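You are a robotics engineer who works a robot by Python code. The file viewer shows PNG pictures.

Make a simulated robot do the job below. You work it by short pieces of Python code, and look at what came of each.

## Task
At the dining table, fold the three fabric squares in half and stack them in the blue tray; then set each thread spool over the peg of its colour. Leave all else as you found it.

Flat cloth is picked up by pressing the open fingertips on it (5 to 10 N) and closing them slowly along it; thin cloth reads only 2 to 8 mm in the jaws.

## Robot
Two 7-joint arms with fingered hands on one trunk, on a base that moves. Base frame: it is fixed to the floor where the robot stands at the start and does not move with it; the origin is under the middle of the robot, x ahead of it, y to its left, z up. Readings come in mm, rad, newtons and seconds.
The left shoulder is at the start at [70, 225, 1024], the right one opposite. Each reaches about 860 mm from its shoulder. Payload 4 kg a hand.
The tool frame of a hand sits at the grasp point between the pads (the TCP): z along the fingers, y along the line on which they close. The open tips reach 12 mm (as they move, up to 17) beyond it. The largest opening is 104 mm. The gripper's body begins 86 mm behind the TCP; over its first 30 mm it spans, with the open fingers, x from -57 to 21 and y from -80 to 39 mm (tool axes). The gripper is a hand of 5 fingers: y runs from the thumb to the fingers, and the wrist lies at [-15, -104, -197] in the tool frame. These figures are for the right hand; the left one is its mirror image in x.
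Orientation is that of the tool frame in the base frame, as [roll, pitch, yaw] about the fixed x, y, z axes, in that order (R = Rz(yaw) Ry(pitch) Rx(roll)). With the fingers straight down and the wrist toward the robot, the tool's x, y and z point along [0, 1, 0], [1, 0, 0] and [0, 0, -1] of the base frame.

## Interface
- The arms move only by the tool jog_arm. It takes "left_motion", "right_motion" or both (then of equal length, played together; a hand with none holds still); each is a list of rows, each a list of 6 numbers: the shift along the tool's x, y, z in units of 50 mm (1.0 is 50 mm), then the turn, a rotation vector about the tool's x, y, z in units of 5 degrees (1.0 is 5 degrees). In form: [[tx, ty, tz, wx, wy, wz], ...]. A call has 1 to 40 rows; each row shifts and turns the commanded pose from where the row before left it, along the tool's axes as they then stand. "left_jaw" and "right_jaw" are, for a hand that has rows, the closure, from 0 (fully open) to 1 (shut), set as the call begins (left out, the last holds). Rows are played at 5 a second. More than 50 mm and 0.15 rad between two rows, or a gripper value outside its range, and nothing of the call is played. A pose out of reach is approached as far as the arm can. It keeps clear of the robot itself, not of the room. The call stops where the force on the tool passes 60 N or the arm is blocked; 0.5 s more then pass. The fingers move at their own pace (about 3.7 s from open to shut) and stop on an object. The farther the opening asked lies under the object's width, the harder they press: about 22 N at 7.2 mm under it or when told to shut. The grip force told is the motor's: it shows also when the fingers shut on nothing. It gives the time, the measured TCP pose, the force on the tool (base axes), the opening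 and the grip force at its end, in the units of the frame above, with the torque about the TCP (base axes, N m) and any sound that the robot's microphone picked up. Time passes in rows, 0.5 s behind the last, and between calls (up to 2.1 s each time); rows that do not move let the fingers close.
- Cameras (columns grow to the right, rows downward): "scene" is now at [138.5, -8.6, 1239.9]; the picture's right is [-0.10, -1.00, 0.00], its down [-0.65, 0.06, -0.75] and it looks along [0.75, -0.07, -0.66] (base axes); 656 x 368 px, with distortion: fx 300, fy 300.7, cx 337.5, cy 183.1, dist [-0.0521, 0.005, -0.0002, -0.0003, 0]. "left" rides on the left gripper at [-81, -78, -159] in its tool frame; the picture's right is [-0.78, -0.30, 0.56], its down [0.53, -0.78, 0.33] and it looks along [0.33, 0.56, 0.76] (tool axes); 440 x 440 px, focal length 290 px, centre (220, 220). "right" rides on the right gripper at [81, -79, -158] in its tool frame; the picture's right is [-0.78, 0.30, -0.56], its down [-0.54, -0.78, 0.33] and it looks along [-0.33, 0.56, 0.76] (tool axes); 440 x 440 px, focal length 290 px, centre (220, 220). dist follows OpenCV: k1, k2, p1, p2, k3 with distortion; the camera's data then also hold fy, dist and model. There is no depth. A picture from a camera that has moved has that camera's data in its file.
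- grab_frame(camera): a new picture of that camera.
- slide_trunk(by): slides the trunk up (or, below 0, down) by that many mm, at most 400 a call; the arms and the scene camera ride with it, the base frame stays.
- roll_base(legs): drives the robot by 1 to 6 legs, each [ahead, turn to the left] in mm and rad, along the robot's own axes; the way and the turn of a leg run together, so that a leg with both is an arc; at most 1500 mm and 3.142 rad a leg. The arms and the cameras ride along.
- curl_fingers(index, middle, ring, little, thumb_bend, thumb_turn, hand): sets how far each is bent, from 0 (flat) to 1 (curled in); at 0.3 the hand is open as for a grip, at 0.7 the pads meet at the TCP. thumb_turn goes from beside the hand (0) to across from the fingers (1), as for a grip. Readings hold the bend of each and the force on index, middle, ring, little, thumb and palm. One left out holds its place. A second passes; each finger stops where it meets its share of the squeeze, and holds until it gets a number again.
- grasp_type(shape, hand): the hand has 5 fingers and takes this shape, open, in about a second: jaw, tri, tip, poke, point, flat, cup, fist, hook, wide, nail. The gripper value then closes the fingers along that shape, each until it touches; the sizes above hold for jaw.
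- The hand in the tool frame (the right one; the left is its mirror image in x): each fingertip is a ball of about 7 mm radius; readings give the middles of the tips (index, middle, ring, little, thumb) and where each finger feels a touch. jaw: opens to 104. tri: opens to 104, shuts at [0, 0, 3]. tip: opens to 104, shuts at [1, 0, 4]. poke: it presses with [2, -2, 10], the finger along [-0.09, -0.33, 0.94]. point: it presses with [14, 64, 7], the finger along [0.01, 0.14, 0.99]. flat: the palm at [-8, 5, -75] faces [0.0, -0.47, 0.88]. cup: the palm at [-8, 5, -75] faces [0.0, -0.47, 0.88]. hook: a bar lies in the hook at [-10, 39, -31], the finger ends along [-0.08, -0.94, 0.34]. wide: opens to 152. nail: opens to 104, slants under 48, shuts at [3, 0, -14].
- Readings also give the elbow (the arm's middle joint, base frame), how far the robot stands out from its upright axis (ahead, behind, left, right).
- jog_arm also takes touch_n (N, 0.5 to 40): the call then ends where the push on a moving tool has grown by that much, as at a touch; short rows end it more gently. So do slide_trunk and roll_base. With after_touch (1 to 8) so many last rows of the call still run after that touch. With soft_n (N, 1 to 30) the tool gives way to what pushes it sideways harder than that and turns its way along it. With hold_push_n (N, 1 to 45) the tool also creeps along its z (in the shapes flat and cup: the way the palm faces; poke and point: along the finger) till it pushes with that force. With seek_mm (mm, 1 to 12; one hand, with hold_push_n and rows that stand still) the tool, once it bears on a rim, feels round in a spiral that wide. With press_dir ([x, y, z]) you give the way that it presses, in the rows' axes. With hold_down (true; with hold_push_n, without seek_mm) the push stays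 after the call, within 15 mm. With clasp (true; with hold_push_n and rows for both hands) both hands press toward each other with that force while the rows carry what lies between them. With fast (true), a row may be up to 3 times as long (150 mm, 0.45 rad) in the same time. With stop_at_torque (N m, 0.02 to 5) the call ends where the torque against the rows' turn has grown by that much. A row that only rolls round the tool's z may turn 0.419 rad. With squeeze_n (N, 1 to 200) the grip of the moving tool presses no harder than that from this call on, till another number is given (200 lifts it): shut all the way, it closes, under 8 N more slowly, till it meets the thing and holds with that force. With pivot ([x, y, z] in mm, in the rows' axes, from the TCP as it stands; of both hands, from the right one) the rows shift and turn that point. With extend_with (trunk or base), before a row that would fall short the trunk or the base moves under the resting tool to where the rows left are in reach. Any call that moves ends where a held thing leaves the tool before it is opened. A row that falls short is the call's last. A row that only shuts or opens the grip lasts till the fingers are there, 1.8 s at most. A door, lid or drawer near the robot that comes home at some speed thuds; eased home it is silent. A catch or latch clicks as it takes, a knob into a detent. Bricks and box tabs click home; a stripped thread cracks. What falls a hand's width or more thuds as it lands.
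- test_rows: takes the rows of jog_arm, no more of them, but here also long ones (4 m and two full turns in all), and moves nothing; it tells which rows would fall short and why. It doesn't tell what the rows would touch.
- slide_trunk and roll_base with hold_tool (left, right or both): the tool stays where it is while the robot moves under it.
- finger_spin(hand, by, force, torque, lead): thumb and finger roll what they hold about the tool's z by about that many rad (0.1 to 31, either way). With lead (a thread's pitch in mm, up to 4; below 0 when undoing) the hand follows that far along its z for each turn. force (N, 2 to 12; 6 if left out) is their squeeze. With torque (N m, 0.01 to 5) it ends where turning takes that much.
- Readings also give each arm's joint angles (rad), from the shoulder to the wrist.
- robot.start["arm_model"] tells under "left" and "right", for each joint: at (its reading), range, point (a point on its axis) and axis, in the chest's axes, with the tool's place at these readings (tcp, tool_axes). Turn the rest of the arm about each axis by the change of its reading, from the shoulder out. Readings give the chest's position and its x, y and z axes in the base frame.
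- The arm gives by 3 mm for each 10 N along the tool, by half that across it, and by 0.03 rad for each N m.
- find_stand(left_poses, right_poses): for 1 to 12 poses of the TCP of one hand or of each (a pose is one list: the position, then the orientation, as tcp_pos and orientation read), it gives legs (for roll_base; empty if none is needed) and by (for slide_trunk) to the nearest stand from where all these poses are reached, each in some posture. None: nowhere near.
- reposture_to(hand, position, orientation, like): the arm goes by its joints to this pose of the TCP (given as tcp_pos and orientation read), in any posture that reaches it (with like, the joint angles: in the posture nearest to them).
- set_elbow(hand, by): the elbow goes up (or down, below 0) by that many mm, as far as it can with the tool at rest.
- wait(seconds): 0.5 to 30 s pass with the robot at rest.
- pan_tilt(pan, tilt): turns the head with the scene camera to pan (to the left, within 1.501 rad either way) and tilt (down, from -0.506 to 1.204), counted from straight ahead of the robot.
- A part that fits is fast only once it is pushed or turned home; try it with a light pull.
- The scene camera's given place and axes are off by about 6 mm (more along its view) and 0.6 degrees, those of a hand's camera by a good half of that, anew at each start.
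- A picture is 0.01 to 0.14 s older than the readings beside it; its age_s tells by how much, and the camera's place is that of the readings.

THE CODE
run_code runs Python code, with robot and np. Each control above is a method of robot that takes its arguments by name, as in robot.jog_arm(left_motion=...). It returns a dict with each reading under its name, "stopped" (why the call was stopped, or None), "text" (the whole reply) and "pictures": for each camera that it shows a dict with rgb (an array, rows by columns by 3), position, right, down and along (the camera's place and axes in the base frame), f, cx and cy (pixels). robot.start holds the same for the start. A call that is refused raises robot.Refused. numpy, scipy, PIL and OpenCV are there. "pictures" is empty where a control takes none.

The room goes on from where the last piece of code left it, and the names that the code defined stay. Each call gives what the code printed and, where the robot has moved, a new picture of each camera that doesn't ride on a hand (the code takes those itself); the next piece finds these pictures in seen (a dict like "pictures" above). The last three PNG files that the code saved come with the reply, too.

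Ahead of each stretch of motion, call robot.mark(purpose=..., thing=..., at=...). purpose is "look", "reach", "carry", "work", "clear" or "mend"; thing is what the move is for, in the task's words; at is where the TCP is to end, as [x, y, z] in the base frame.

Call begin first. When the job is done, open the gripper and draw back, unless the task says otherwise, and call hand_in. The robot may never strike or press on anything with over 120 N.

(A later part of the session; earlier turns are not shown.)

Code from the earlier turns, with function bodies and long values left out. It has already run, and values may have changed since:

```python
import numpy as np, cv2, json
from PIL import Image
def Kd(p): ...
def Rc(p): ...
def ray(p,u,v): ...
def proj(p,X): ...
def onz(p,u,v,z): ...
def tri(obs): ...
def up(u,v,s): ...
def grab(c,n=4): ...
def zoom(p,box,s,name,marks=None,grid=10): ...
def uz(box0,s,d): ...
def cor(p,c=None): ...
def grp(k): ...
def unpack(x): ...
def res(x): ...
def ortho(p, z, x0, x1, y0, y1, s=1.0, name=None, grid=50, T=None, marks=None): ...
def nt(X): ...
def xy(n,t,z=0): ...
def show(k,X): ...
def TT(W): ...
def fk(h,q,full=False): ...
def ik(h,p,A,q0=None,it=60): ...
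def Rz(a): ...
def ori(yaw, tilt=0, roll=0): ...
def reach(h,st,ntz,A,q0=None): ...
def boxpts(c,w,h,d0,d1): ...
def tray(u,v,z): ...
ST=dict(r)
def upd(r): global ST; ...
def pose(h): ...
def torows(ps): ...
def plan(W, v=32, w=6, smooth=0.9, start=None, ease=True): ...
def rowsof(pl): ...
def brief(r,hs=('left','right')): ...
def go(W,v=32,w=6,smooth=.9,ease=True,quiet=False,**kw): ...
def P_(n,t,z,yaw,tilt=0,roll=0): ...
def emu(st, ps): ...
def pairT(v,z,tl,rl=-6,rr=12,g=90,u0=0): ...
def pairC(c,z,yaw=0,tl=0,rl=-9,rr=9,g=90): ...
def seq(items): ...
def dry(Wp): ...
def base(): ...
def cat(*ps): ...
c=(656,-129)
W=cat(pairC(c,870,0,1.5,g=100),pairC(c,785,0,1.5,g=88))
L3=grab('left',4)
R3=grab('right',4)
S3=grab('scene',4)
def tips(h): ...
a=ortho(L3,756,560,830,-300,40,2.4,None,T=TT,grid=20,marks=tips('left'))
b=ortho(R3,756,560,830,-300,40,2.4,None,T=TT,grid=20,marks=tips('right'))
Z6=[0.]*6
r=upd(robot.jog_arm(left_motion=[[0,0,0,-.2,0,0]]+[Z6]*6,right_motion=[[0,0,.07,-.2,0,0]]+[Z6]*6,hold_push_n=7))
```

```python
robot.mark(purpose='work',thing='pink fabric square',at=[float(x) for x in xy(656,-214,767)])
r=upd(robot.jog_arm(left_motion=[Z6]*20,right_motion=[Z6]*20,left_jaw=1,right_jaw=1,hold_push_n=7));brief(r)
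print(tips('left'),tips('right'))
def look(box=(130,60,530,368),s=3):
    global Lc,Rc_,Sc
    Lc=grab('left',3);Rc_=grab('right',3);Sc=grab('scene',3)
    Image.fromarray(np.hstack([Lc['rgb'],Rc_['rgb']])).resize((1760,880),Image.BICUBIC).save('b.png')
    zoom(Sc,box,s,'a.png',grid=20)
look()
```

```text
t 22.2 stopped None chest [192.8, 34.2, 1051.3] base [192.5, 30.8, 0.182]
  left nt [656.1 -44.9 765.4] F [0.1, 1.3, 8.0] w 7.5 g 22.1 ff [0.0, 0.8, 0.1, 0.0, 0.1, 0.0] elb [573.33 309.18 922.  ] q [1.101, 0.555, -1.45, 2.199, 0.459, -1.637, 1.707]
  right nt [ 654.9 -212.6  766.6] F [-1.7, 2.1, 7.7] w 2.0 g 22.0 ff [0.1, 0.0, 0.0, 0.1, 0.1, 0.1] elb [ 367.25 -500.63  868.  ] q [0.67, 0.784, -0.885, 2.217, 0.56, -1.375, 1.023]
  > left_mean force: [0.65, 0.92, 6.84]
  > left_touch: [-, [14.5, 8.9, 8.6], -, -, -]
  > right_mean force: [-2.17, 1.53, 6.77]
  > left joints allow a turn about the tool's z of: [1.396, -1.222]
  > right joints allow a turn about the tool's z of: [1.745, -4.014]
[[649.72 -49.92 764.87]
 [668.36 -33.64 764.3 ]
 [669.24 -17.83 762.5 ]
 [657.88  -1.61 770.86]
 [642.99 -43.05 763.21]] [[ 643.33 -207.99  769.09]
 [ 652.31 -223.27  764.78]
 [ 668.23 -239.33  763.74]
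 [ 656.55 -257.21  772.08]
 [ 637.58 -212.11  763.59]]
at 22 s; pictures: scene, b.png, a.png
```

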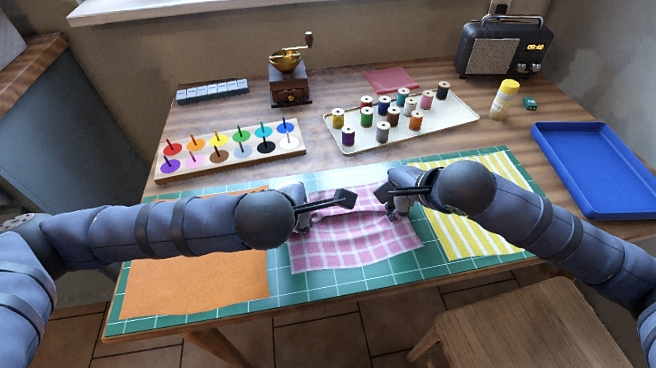

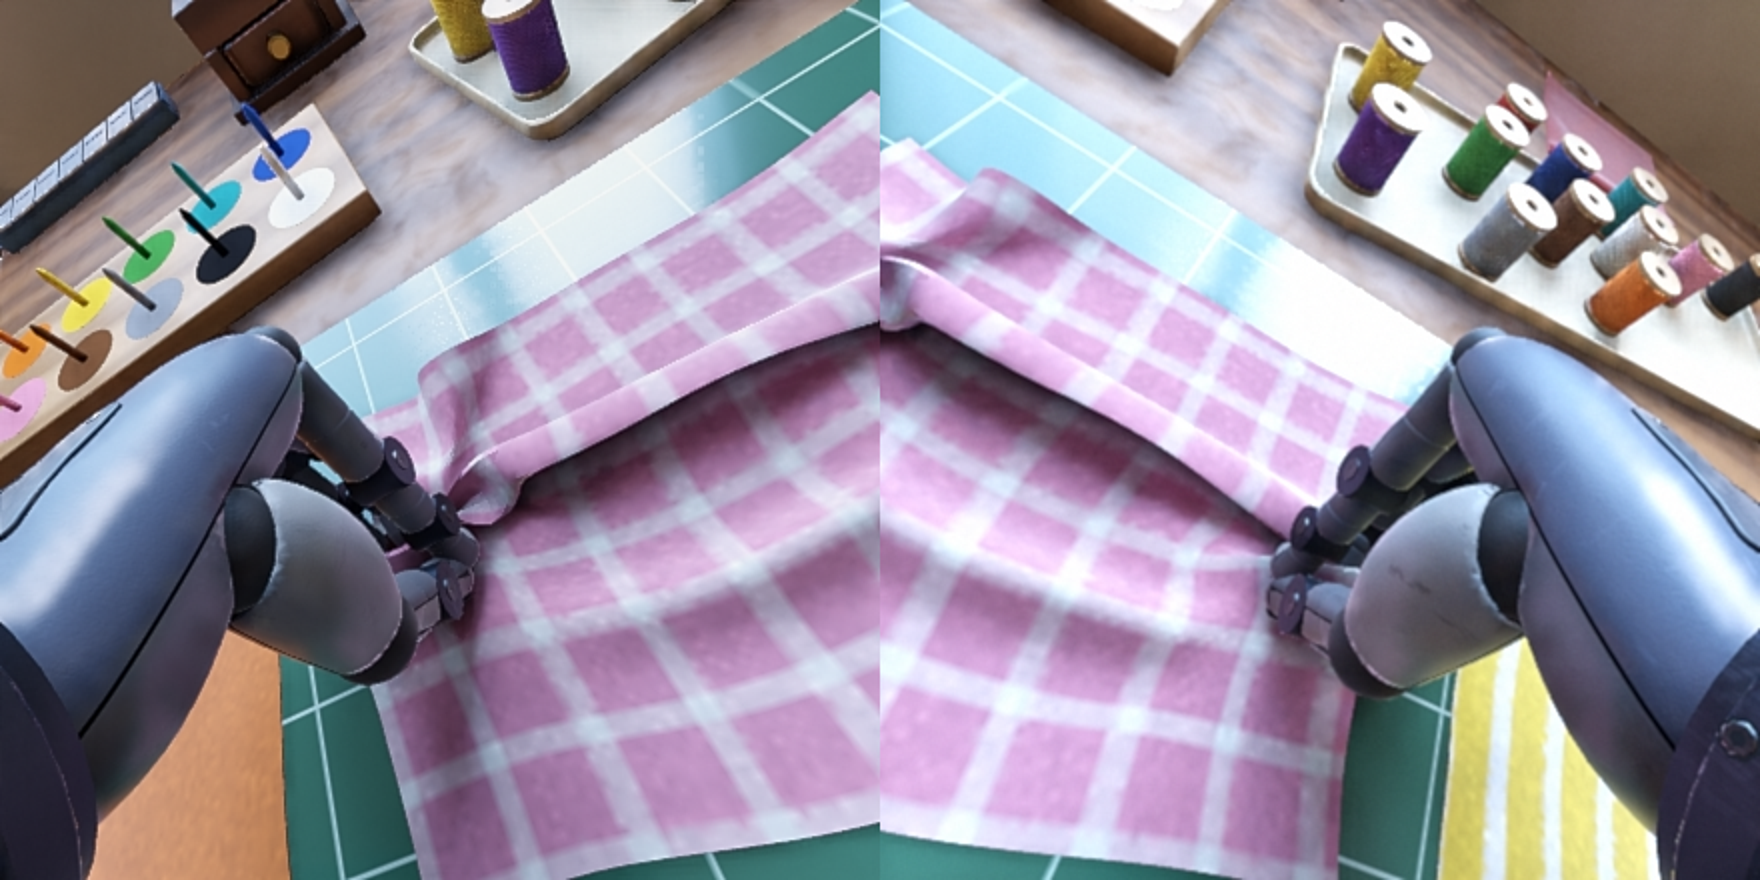

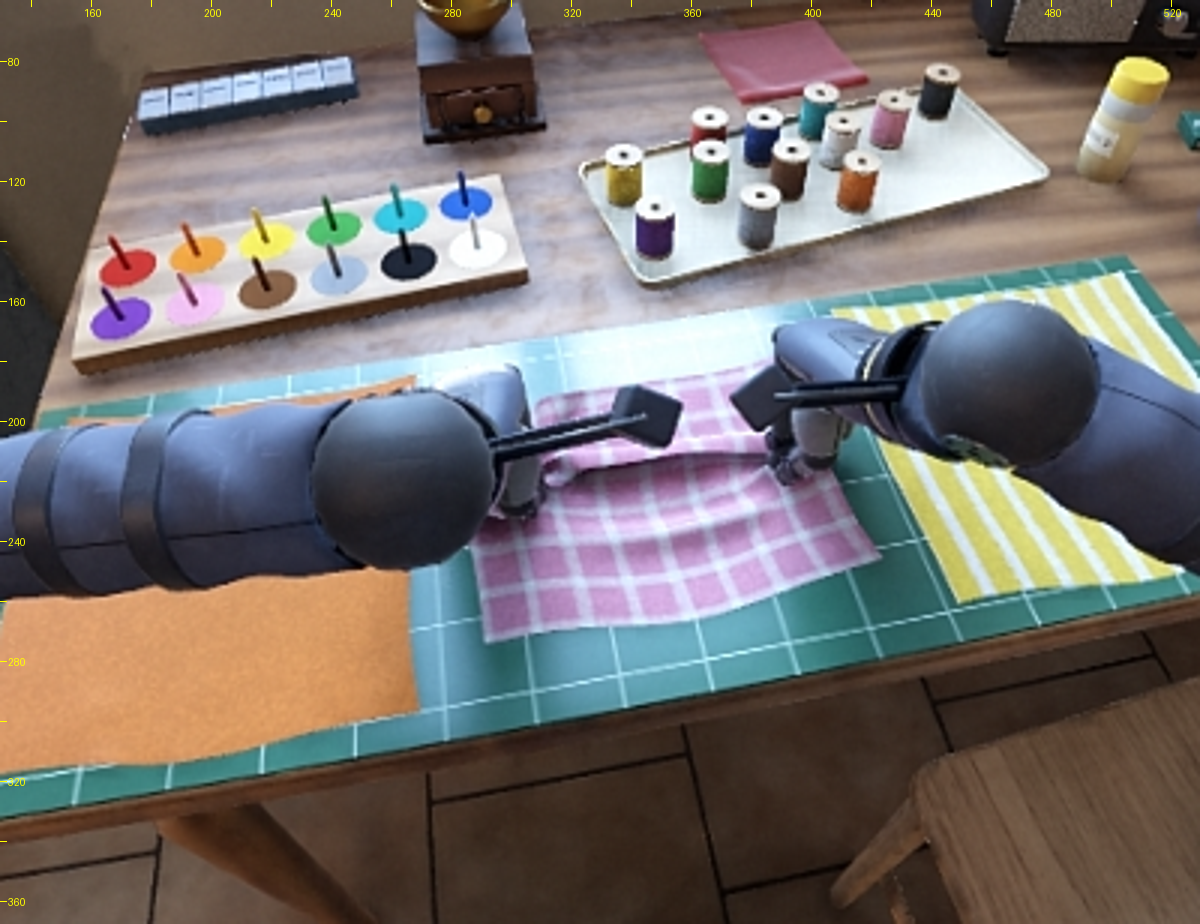

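```python
def shifted(h,dn=0,dt=0,dz=0): p,A=pose(h);return p+xy(dn,dt,dz),A
robot.mark(purpose='work',thing='pink fabric square',at=[float(x) for x in shifted('right',dz=70)[0]])
r=go({h:[shifted(h,dz=70)] for h in('left','right')},v=10)
print(tips('left'),tips('right'));look()
```

```text
t 23.6 stopped stopped in row 6 (left hand): the held thing left the tool; the commanded pose is now the measured one chest [194.3, 34.3, 1051.2] base [192.5, 30.8, 0.182]
  left nt [655.7 -44.4 803.8] F [-0.4, 1.1, -1.0] w 4.1 g 0.2 ff [0.0, 0.0, 0.0, 0.1, 0.0, 0.0] elb [580.64 305.78 937.  ] q [1.155, 0.546, -1.372, 2.238, 0.562, -1.714, 1.684]
  right nt [ 655.5 -213.5  805.6] F [1.1, 0.5, -0.1] w 0.3 g 0.0 ff [0.1, 0.0, 0.0, 0.0, 0.0, 0.1] elb [ 383.06 -500.47  880.  ] q [0.749, 0.773, -0.838, 2.251, 0.651, -1.477, 1.021]
  > left joints allow a turn about the tool's z of: [4.538, -1.222]
  > right joints allow a turn about the tool's z of: [1.745, -4.014]
  > stopped in row 6 (left hand): the held thing left the tool; the commanded pose is now the measured one
[[654.07 -49.52 801.22]
 [667.03 -34.33 799.84]
 [666.61 -18.22 799.86]
 [657.48  -1.05 809.25]
 [642.56 -44.03 800.94]] [[ 652.59 -207.21  804.43]
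 [ 655.23 -223.39  800.57]
 [ 665.94 -240.15  801.84]
 [ 657.28 -258.05  811.08]
 [ 640.23 -214.12  802.97]]
at 24 s; pictures: scene, b.png, a.png
```

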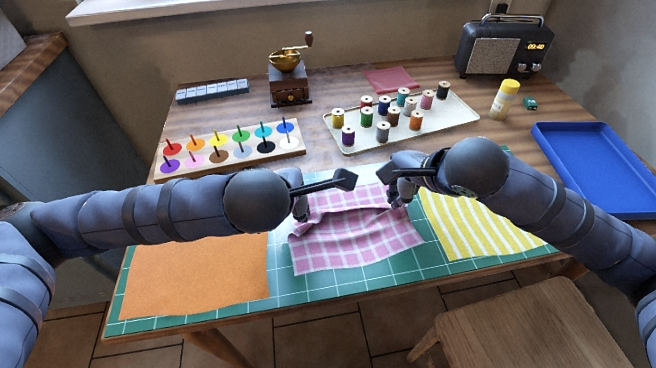

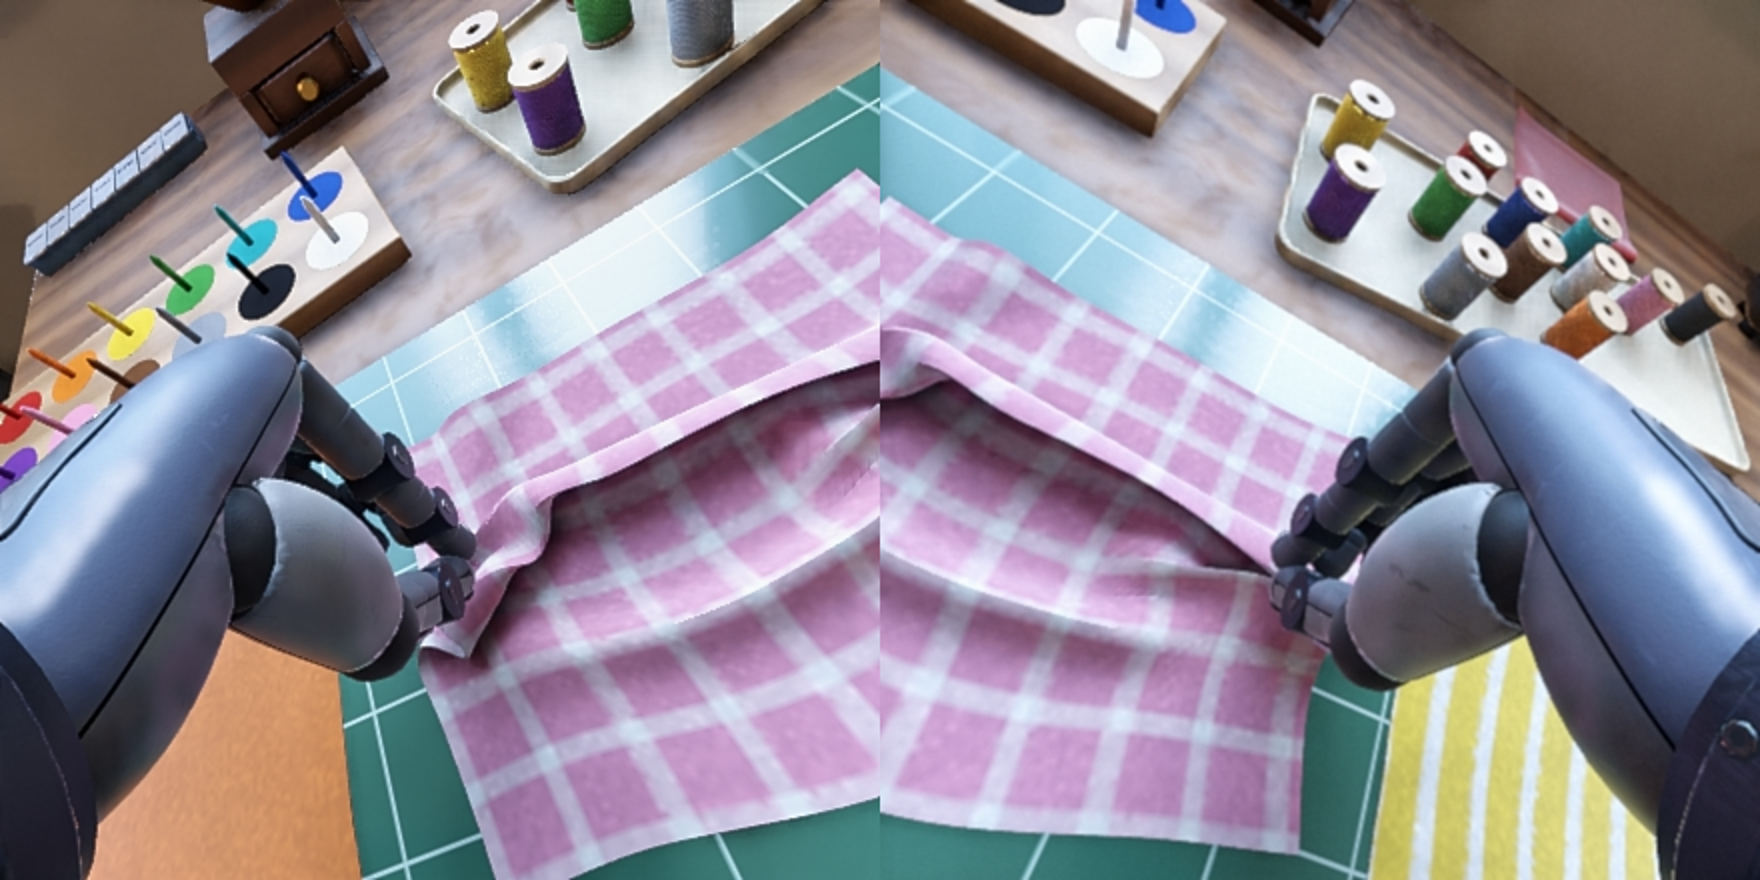

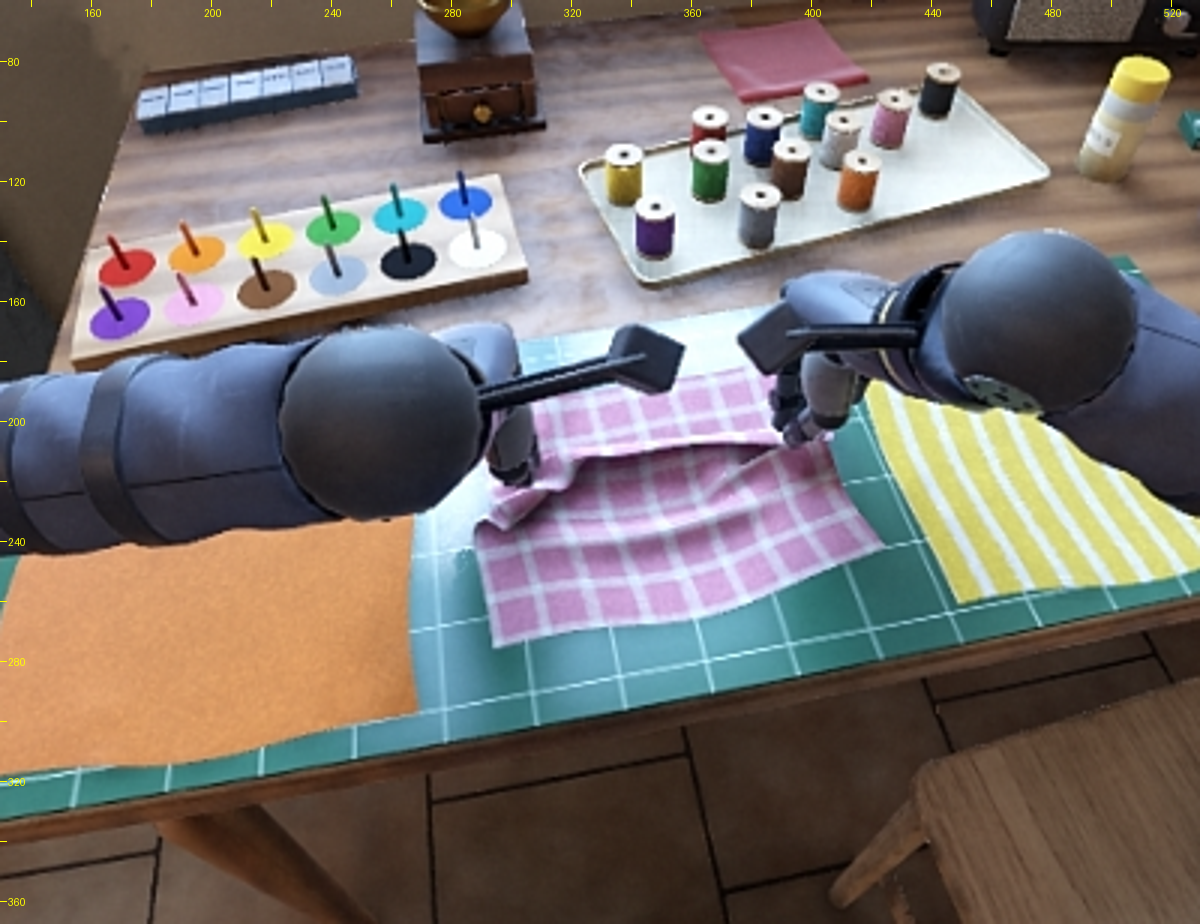

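```python
print(ST['text'])
Lc=grab('left',6);Rc_=grab('right',6);Sc=grab('scene',6)
a=zoom(Lc,(170,190,310,370),6,None);b=zoom(Rc_,(130,190,270,370),6,None)
Image.fromarray(np.hstack([np.array(a),np.array(b)])).save('b.png')
zoom(Sc,(270,165,440,285),9,'a.png')
a=ortho(Lc,757,530,800,-300,40,2.4,None,T=TT,grid=20,marks=tips('left'));b=ortho(Rc_,757,530,800,-300,40,2.4,None,T=TT,grid=20,marks=tips('right'))
Image.fromarray(np.hstack([np.array(a),np.array(b)])).save('c.png')
```

```text
time: 23.6
left_tcp_pos: [637.7, 158.7, 803.8]
left_orientation: [3.097, 0.16, 1.876]
left_wrist_force: [-0.4, 1.1, -1.0]
left_wrist_torque: [-0.17, -0.14, -0.14]
left_gripper_width: 4.1
left_gripper_force: 0.2
left_shape: jaw
left_bend: [0.71, 0.67, 0.67, 0.72, 0.65, 1.0]
left_finger forces: [0.0, 0.0, 0.0, 0.1, 0.0, 0.0]
left_fingertips: [[-4.7, -1.7, 3.3], [10.6, 11.2, 2.8], [26.5, 10.8, 0.2], [41.9, 2.1, -12.2], [0.7, -13.2, 2.2]]
left_joint angles: [1.155, 0.546, -1.372, 2.238, 0.562, -1.714, 1.684]
left_elbow: [459.0, 469.0, 937.0]
right_tcp_pos: [689.4, -2.3, 805.6]
right_orientation: [3.096, -0.157, 1.887]
right_wrist_force: [1.1, 0.5, -0.1]
right_wrist_torque: [-0.18, 0.05, 0.08]
right_gripper_width: 0.3
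right_gripper_force: 0.0
right_shape: jaw
right_bend: [0.72, 0.72, 0.68, 0.72, 0.63, 1.0]
right_finger forces: [0.1, 0.0, 0.0, 0.0, 0.0, 0.1]
right_fingertips: [[6.0, -3.0, 2.0], [-10.6, -0.5, 3.4], [-27.0, 10.3, 0.0], [-43.2, 2.1, -12.3], [-1.0, -15.4, 1.8]]
right_joint angles: [0.749, 0.773, -0.838, 2.251, 0.651, -1.477, 1.021]
right_elbow: [518.0, -359.0, 880.0]
left joints allow a turn about the tool's z of: [4.538, -1.222]
right joints allow a turn about the tool's z of: [1.745, -4.014]
trunk travel left (down, up): [-546.0, 394.0]
robot x, y, heading: [192.5, 30.8, 0.182]
stands out: [530.0, 270.0, 450.0, 520.0]
chest position: [194.3, 34.3, 1051.2]
chest axes: [[0.9837, 0.1799, -0.0001], [-0.1799, 0.9837, 0.0001], [0.0001, 0.0, 1.0]]
head pan, tilt: [-0.061, 0.85]
stopped in row 6 (left hand): the held thing left the tool; the commanded pose is now the measured one
at 24 s; pictures: b.png, a.png, c.png
```

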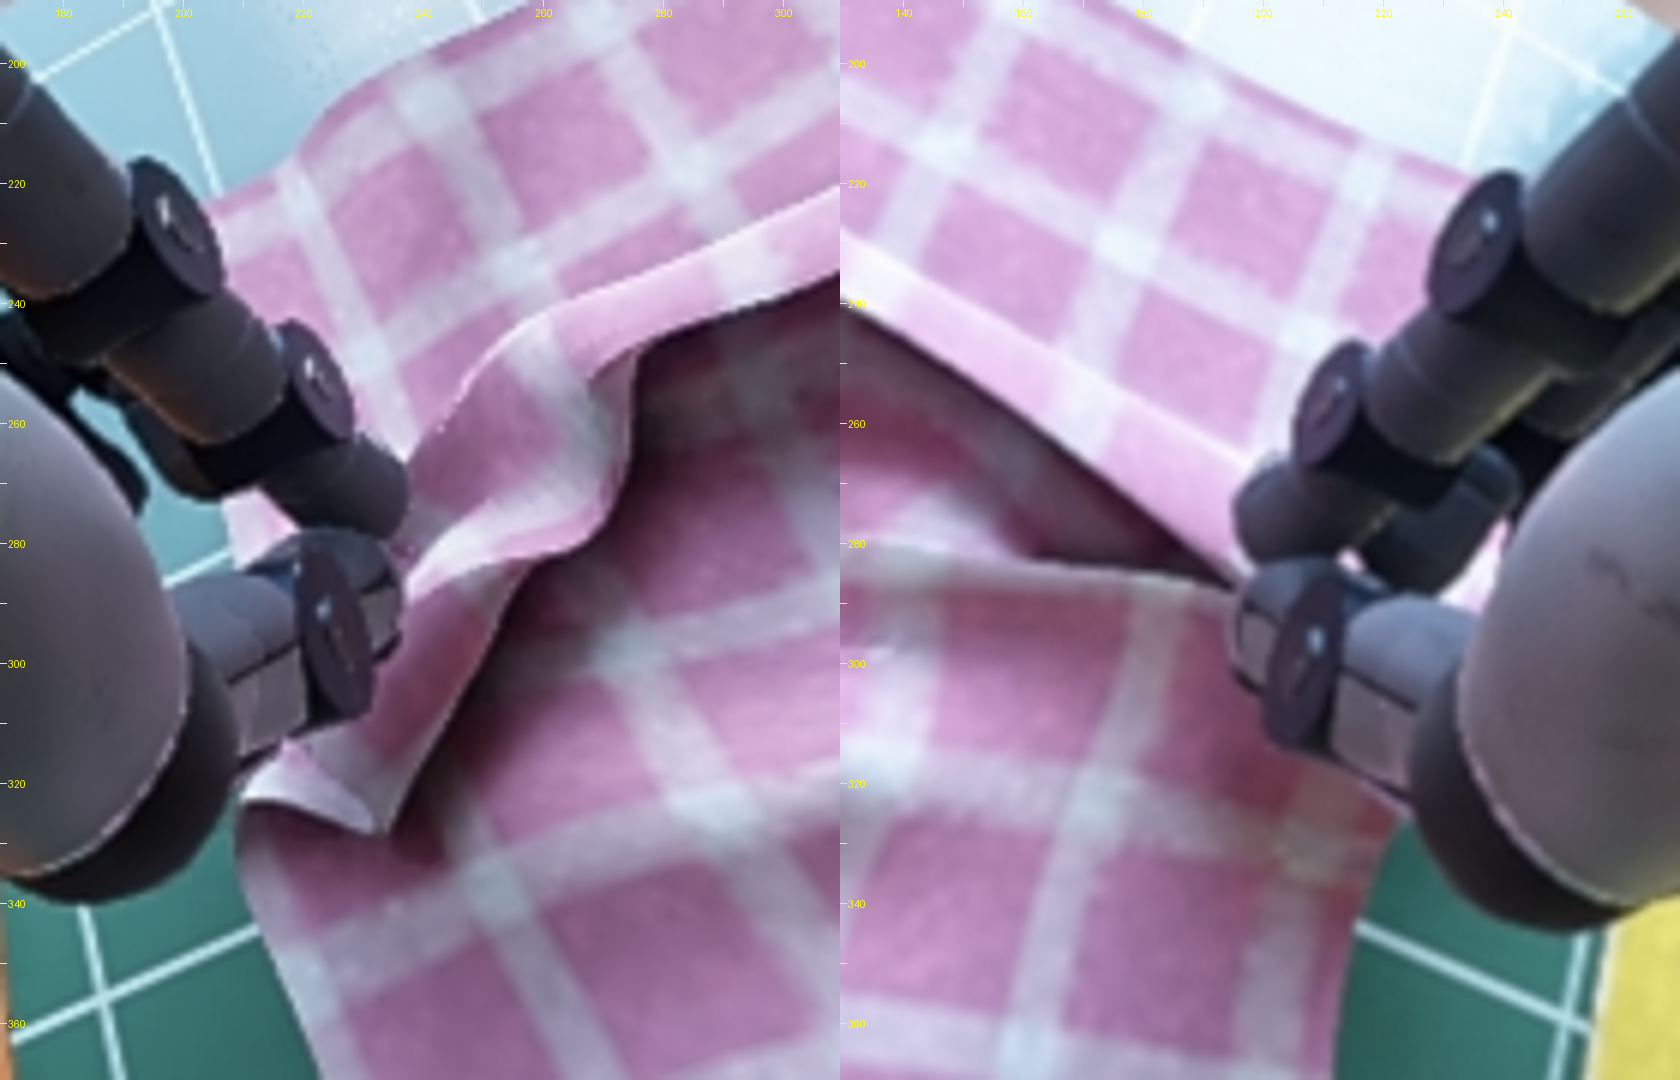

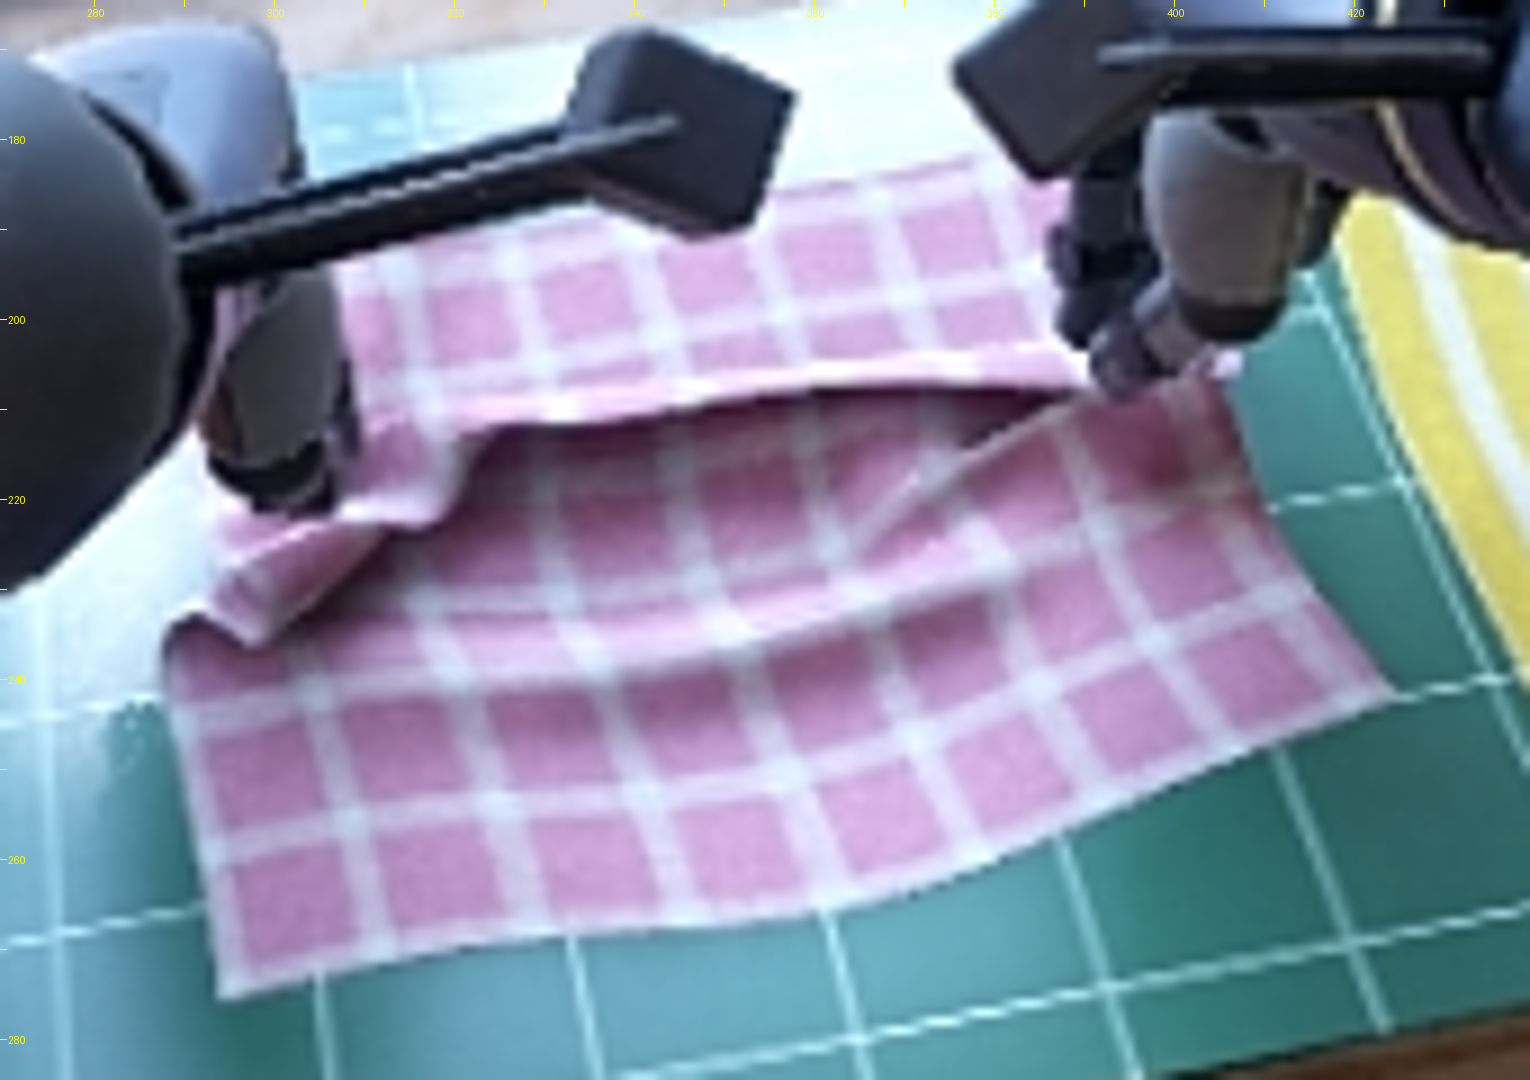

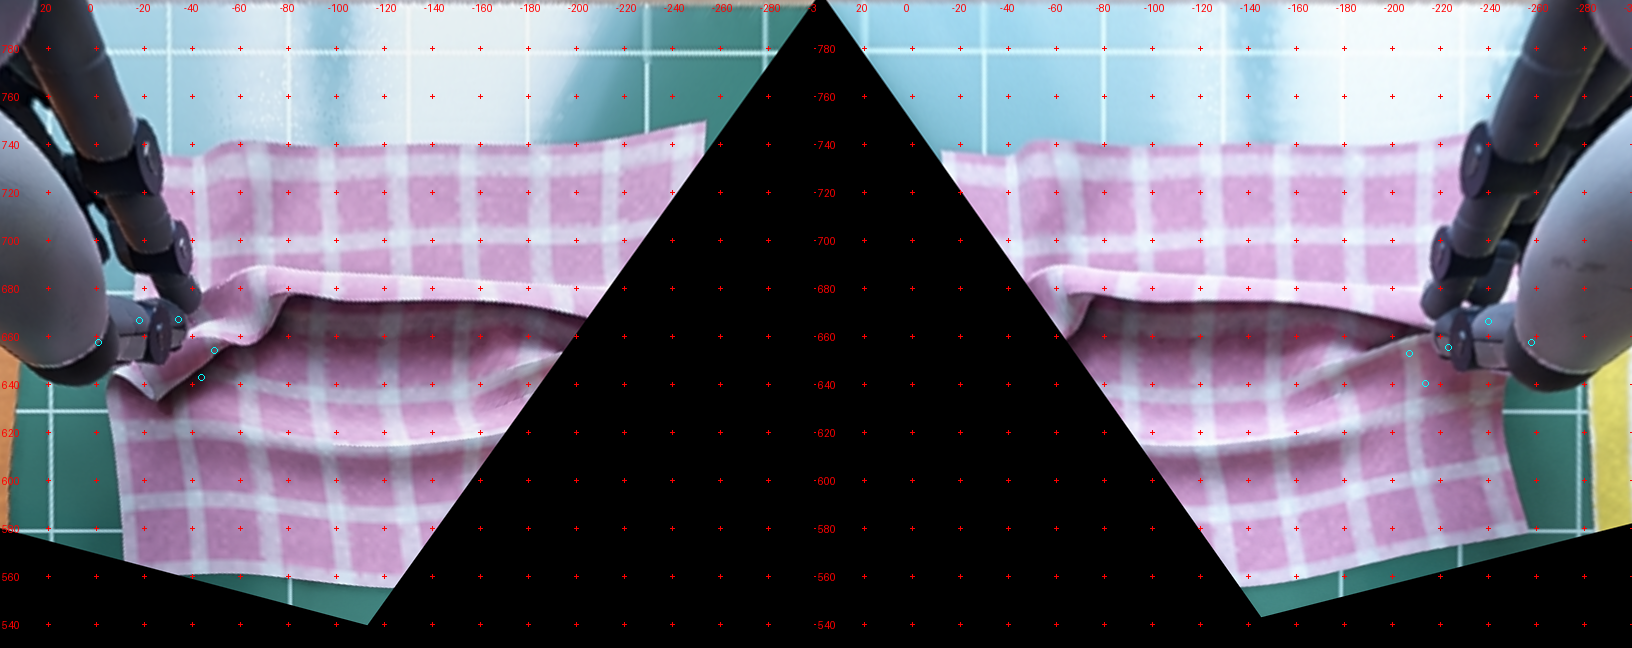

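```python
sc,lc,rc=cor(Sc),cor(Lc),cor(Rc_)
def zs(u,v): return 270+(u+.5)/9-.5,165+(v+.5)/9-.5
def zl(u,v): return 170+(u+.5)/6-.5,190+(v+.5)/6-.5
def zr(u,v): return 130+(u-840+.5)/6-.5,190+(v+.5)/6-.5
for k,o in dict(conv=[(sc,*zs(1085,395)),(rc,*zr(1232,590))],tipL=[(sc,*zs(255,648)),(lc,*zl(387,833))],kneeL=[(sc,*zs(175,628)),(lc,*zl(245,795))],k2=[(sc,*zs(432,525)),(lc,*zl(590,545))],k3=[(sc,*zs(490,430)),(lc,*zl(640,345))],
  crossR=[(sc,*zs(1097,525)),(rc,*zr(1100,810))],crossR2=[(sc,*zs(1222,490)),(rc,*zr(1305,850))],crossL=[(sc,*zs(305,688)),(lc,*zl(492,888))]).items():
    X,e=tri(o);print(k,nt(X),e)
ortho(Sc,757,530,800,-300,40,3.5,'a.png',T=TT,grid=20)
```

```text
conv [ 656.1  -211.74  770.64] [0.3, 0.3]
tipL [632.9  -25.35 760.01] [1.2, 1.2]
kneeL [645.18  -7.69 755.76] [0.5, 0.5]
k2 [650.89 -65.48 769.26] [0.3, 0.3]
k3 [670.94 -81.55 771.84] [0.6, 0.6]
crossR [ 627.41 -207.08  763.08] [0.8, 0.8]
crossR2 [ 634.79 -237.38  756.55] [0.8, 0.8]
crossL [622.58 -34.92 757.7 ] [1.5, 1.5]
at 24 s; pictures: a.png
```

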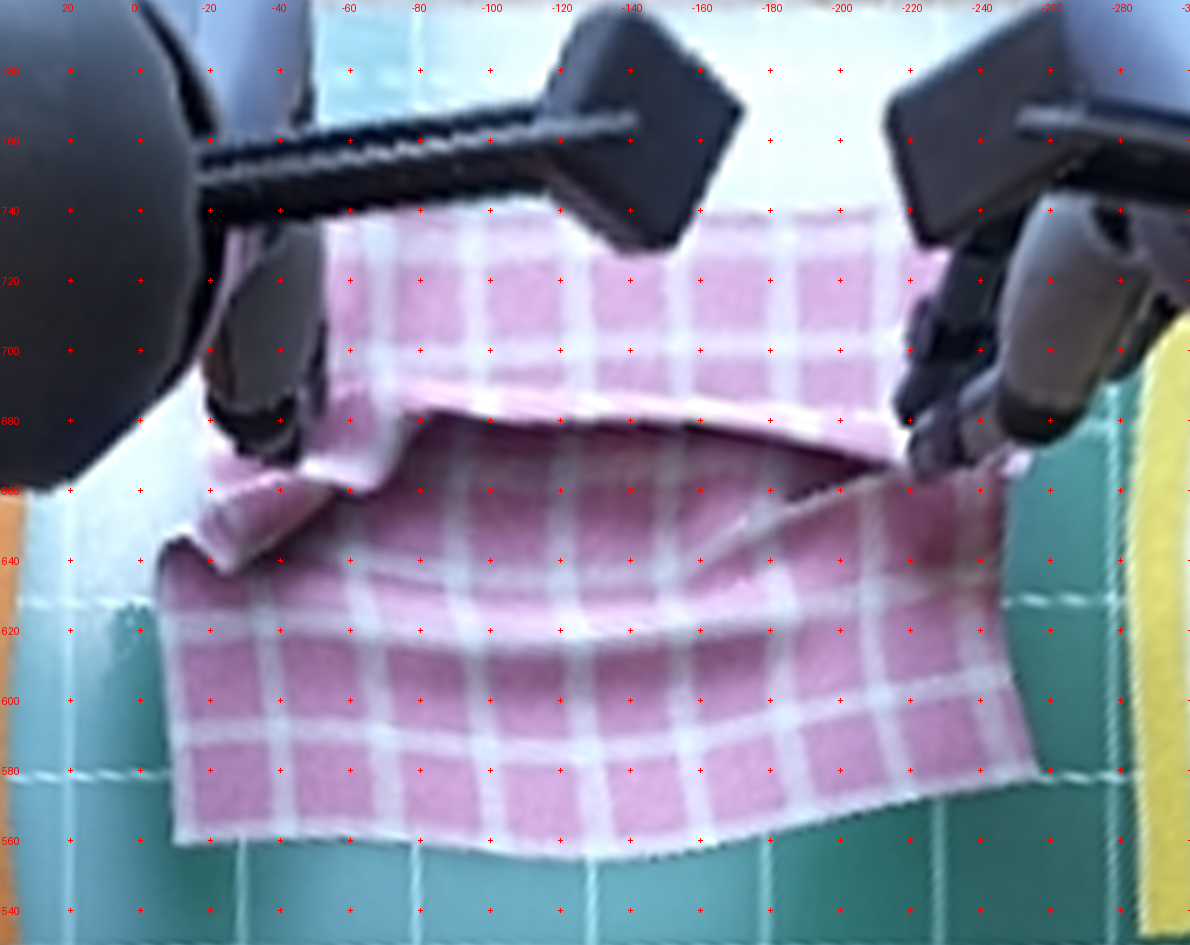

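```python
robot.mark(purpose='mend',thing='pink fabric square',at=[float(x) for x in xy(659,-227,771)])
W={'left':[P_(652,-29,797,-6,1,0),P_(652,-29,797,-6,1,0),P_(652,-29,778,-6,1,0)],'right':[P_(659,-228,797,6,1,0),P_(659,-228,797,6,1,0),P_(659,-228,778,6,1,0)]}
r=go({h:x[:1] for h,x in W.items()},v=4,w=1.6,left_jaw=.51,right_jaw=.52)
print(ST['left_fingertips'],ST['right_fingertips'])
r=go({h:x[2:] for h,x in W.items()},v=10,quiet=True)
r=upd(robot.jog_arm(left_motion=[Z6]*7,right_motion=[Z6]*7,hold_push_n=6));brief(r)
print(tips('left'),tips('right'));look()
```

```text
t 25.7 stopped None chest [194.3, 34.3, 1051.2] base [192.5, 30.8, 0.182]
  left nt [652.7 -29.4 797.5] F [-0.9, 0.8, -0.3] w 49.6 g 0.1 ff [0.1, 0.0, 0.0, 0.0, 0.0, 0.1] elb [585.74 302.03 948.  ] q [1.199, 0.538, -1.408, 2.22, 0.621, -1.751, 1.545]
  right nt [ 659.  -227.6  797.2] F [1.3, -0.8, -0.6] w 49.6 g 0.0 ff [0.1, 0.1, 0.0, 0.0, 0.0, 0.0] elb [ 393.81 -499.72  889.  ] q [0.808, 0.77, -0.902, 2.215, 0.649, -1.518, 0.874]
  > left joints allow a turn about the tool's z of: [4.363, -1.396]
  > right joints allow a turn about the tool's z of: [1.92, -3.84]
[[-6.3, 33.3, 3.6], [11.1, 31.6, 4.3], [27.4, 33.1, -0.2], [43.5, 35.0, -12.1], [-0.3, -32.3, 3.1]] [[6.2, 31.8, 3.7], [-11.3, 32.5, 4.3], [-27.3, 33.3, 0.0], [-42.8, 33.5, -12.0], [0.1, -33.1, 3.1]]
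t 28.9 stopped None chest [193.2, 34.2, 1051.3] base [192.5, 30.8, 0.182]
  left nt [651.5 -28.7 766.9] F [-1.4, 0.6, 7.5] w 50.3 g 0.1 ff [0.1, 0.0, 0.0, 0.0, 0.0, 0.1] elb [579.08 304.18 933.  ] q [1.145, 0.543, -1.452, 2.189, 0.553, -1.7, 1.538]
  right nt [ 658.6 -228.2  767.6] F [1.0, 0.5, 6.0] w 49.6 g 0.1 ff [0.0, 0.1, 0.1, 0.0, 0.0, 0.0] elb [ 382.11 -500.16  879.  ] q [0.749, 0.775, -0.927, 2.182, 0.6, -1.445, 0.86]
  > left_mean force: [-1.39, 0.53, 3.12]
  > right_mean force: [0.73, 0.59, 1.8]
  > left joints allow a turn about the tool's z of: [4.363, -1.396]
  > right joints allow a turn about the tool's z of: [0.698, -3.84]
[[682.34 -38.05 762.85]
 [684.2  -21.15 762.91]
 [687.43  -5.12 767.47]
 [690.96  10.65 779.43]
 [619.43 -25.51 763.52]] [[ 689.54 -218.56  764.32]
 [ 692.14 -235.88  763.68]
 [ 694.62 -251.72  767.94]
 [ 696.35 -267.16  779.89]
 [ 625.82 -233.07  765.08]]
at 29 s; pictures: scene, b.png, a.png
```

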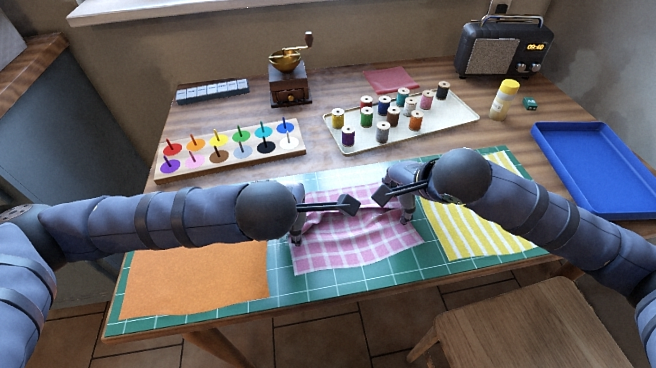

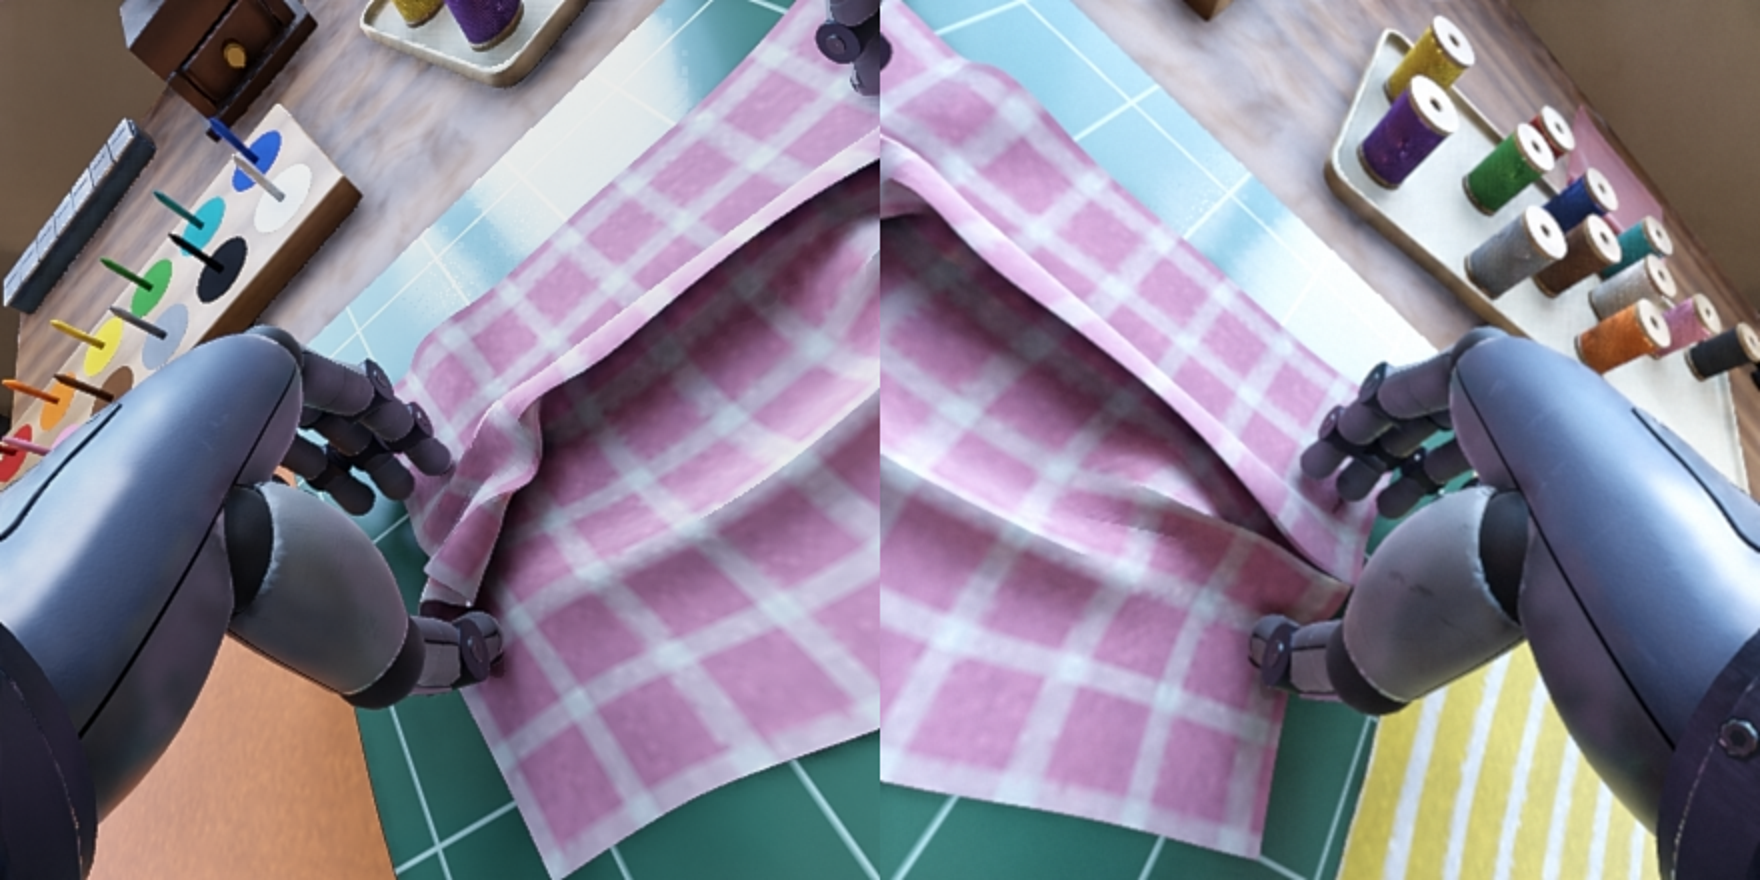

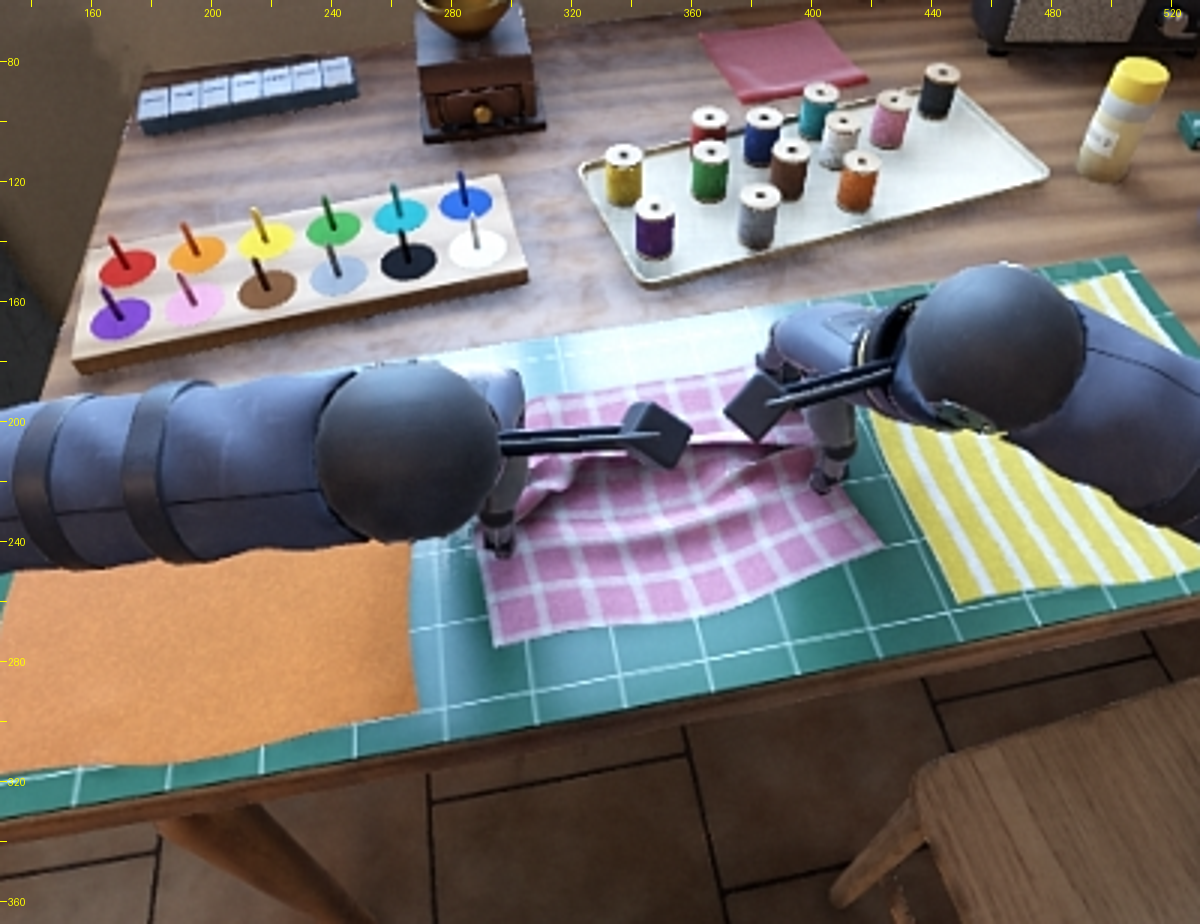

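```python
r=upd(robot.jog_arm(left_motion=[Z6]*10,right_motion=[Z6]*10,left_jaw=0,right_jaw=0,hold_push_n=6));brief(r)
print(tips('left'),tips('right'));look()
```

```text
t 36.0 stopped None chest [193.2, 34.1, 1051.2] base [192.5, 30.8, 0.182]
  left nt [650.9 -28.5 765.2] F [-1.9, 0.6, 7.4] w 90.8 g 0.0 ff [0.1, 0.0, 0.1, 0.0, 0.0, 0.0] elb [578.43 305.44 931.  ] q [1.138, 0.545, -1.456, 2.194, 0.536, -1.7, 1.538]
  right nt [ 659.6 -228.3  765.9] F [2.7, 0.6, 5.1] w 93.8 g 0.2 ff [0.0, 0.0, 0.0, 0.0, 0.0, 0.0] elb [ 381.16 -499.85  878.  ] q [0.744, 0.777, -0.929, 2.182, 0.59, -1.435, 0.86]
  > left_mean force: [-2.41, 0.79, 5.94]
  > right_mean force: [3.23, 1.16, 6.12]
  > left joints allow a turn about the tool's z of: [4.363, -1.396]
  > right joints allow a turn about the tool's z of: [0.698, -3.84]
[[709.35 -41.24 764.43]
 [710.31 -24.54 763.36]
 [713.02  -7.85 765.93]
 [711.75   8.24 785.23]
 [596.07 -23.16 762.53]] [[ 716.2  -215.97  764.21]
 [ 718.5  -232.91  763.35]
 [ 722.17 -250.33  767.32]
 [ 720.71 -265.06  785.7 ]
 [ 604.28 -232.73  762.26]]
at 37 s; pictures: scene, b.png, a.png
```

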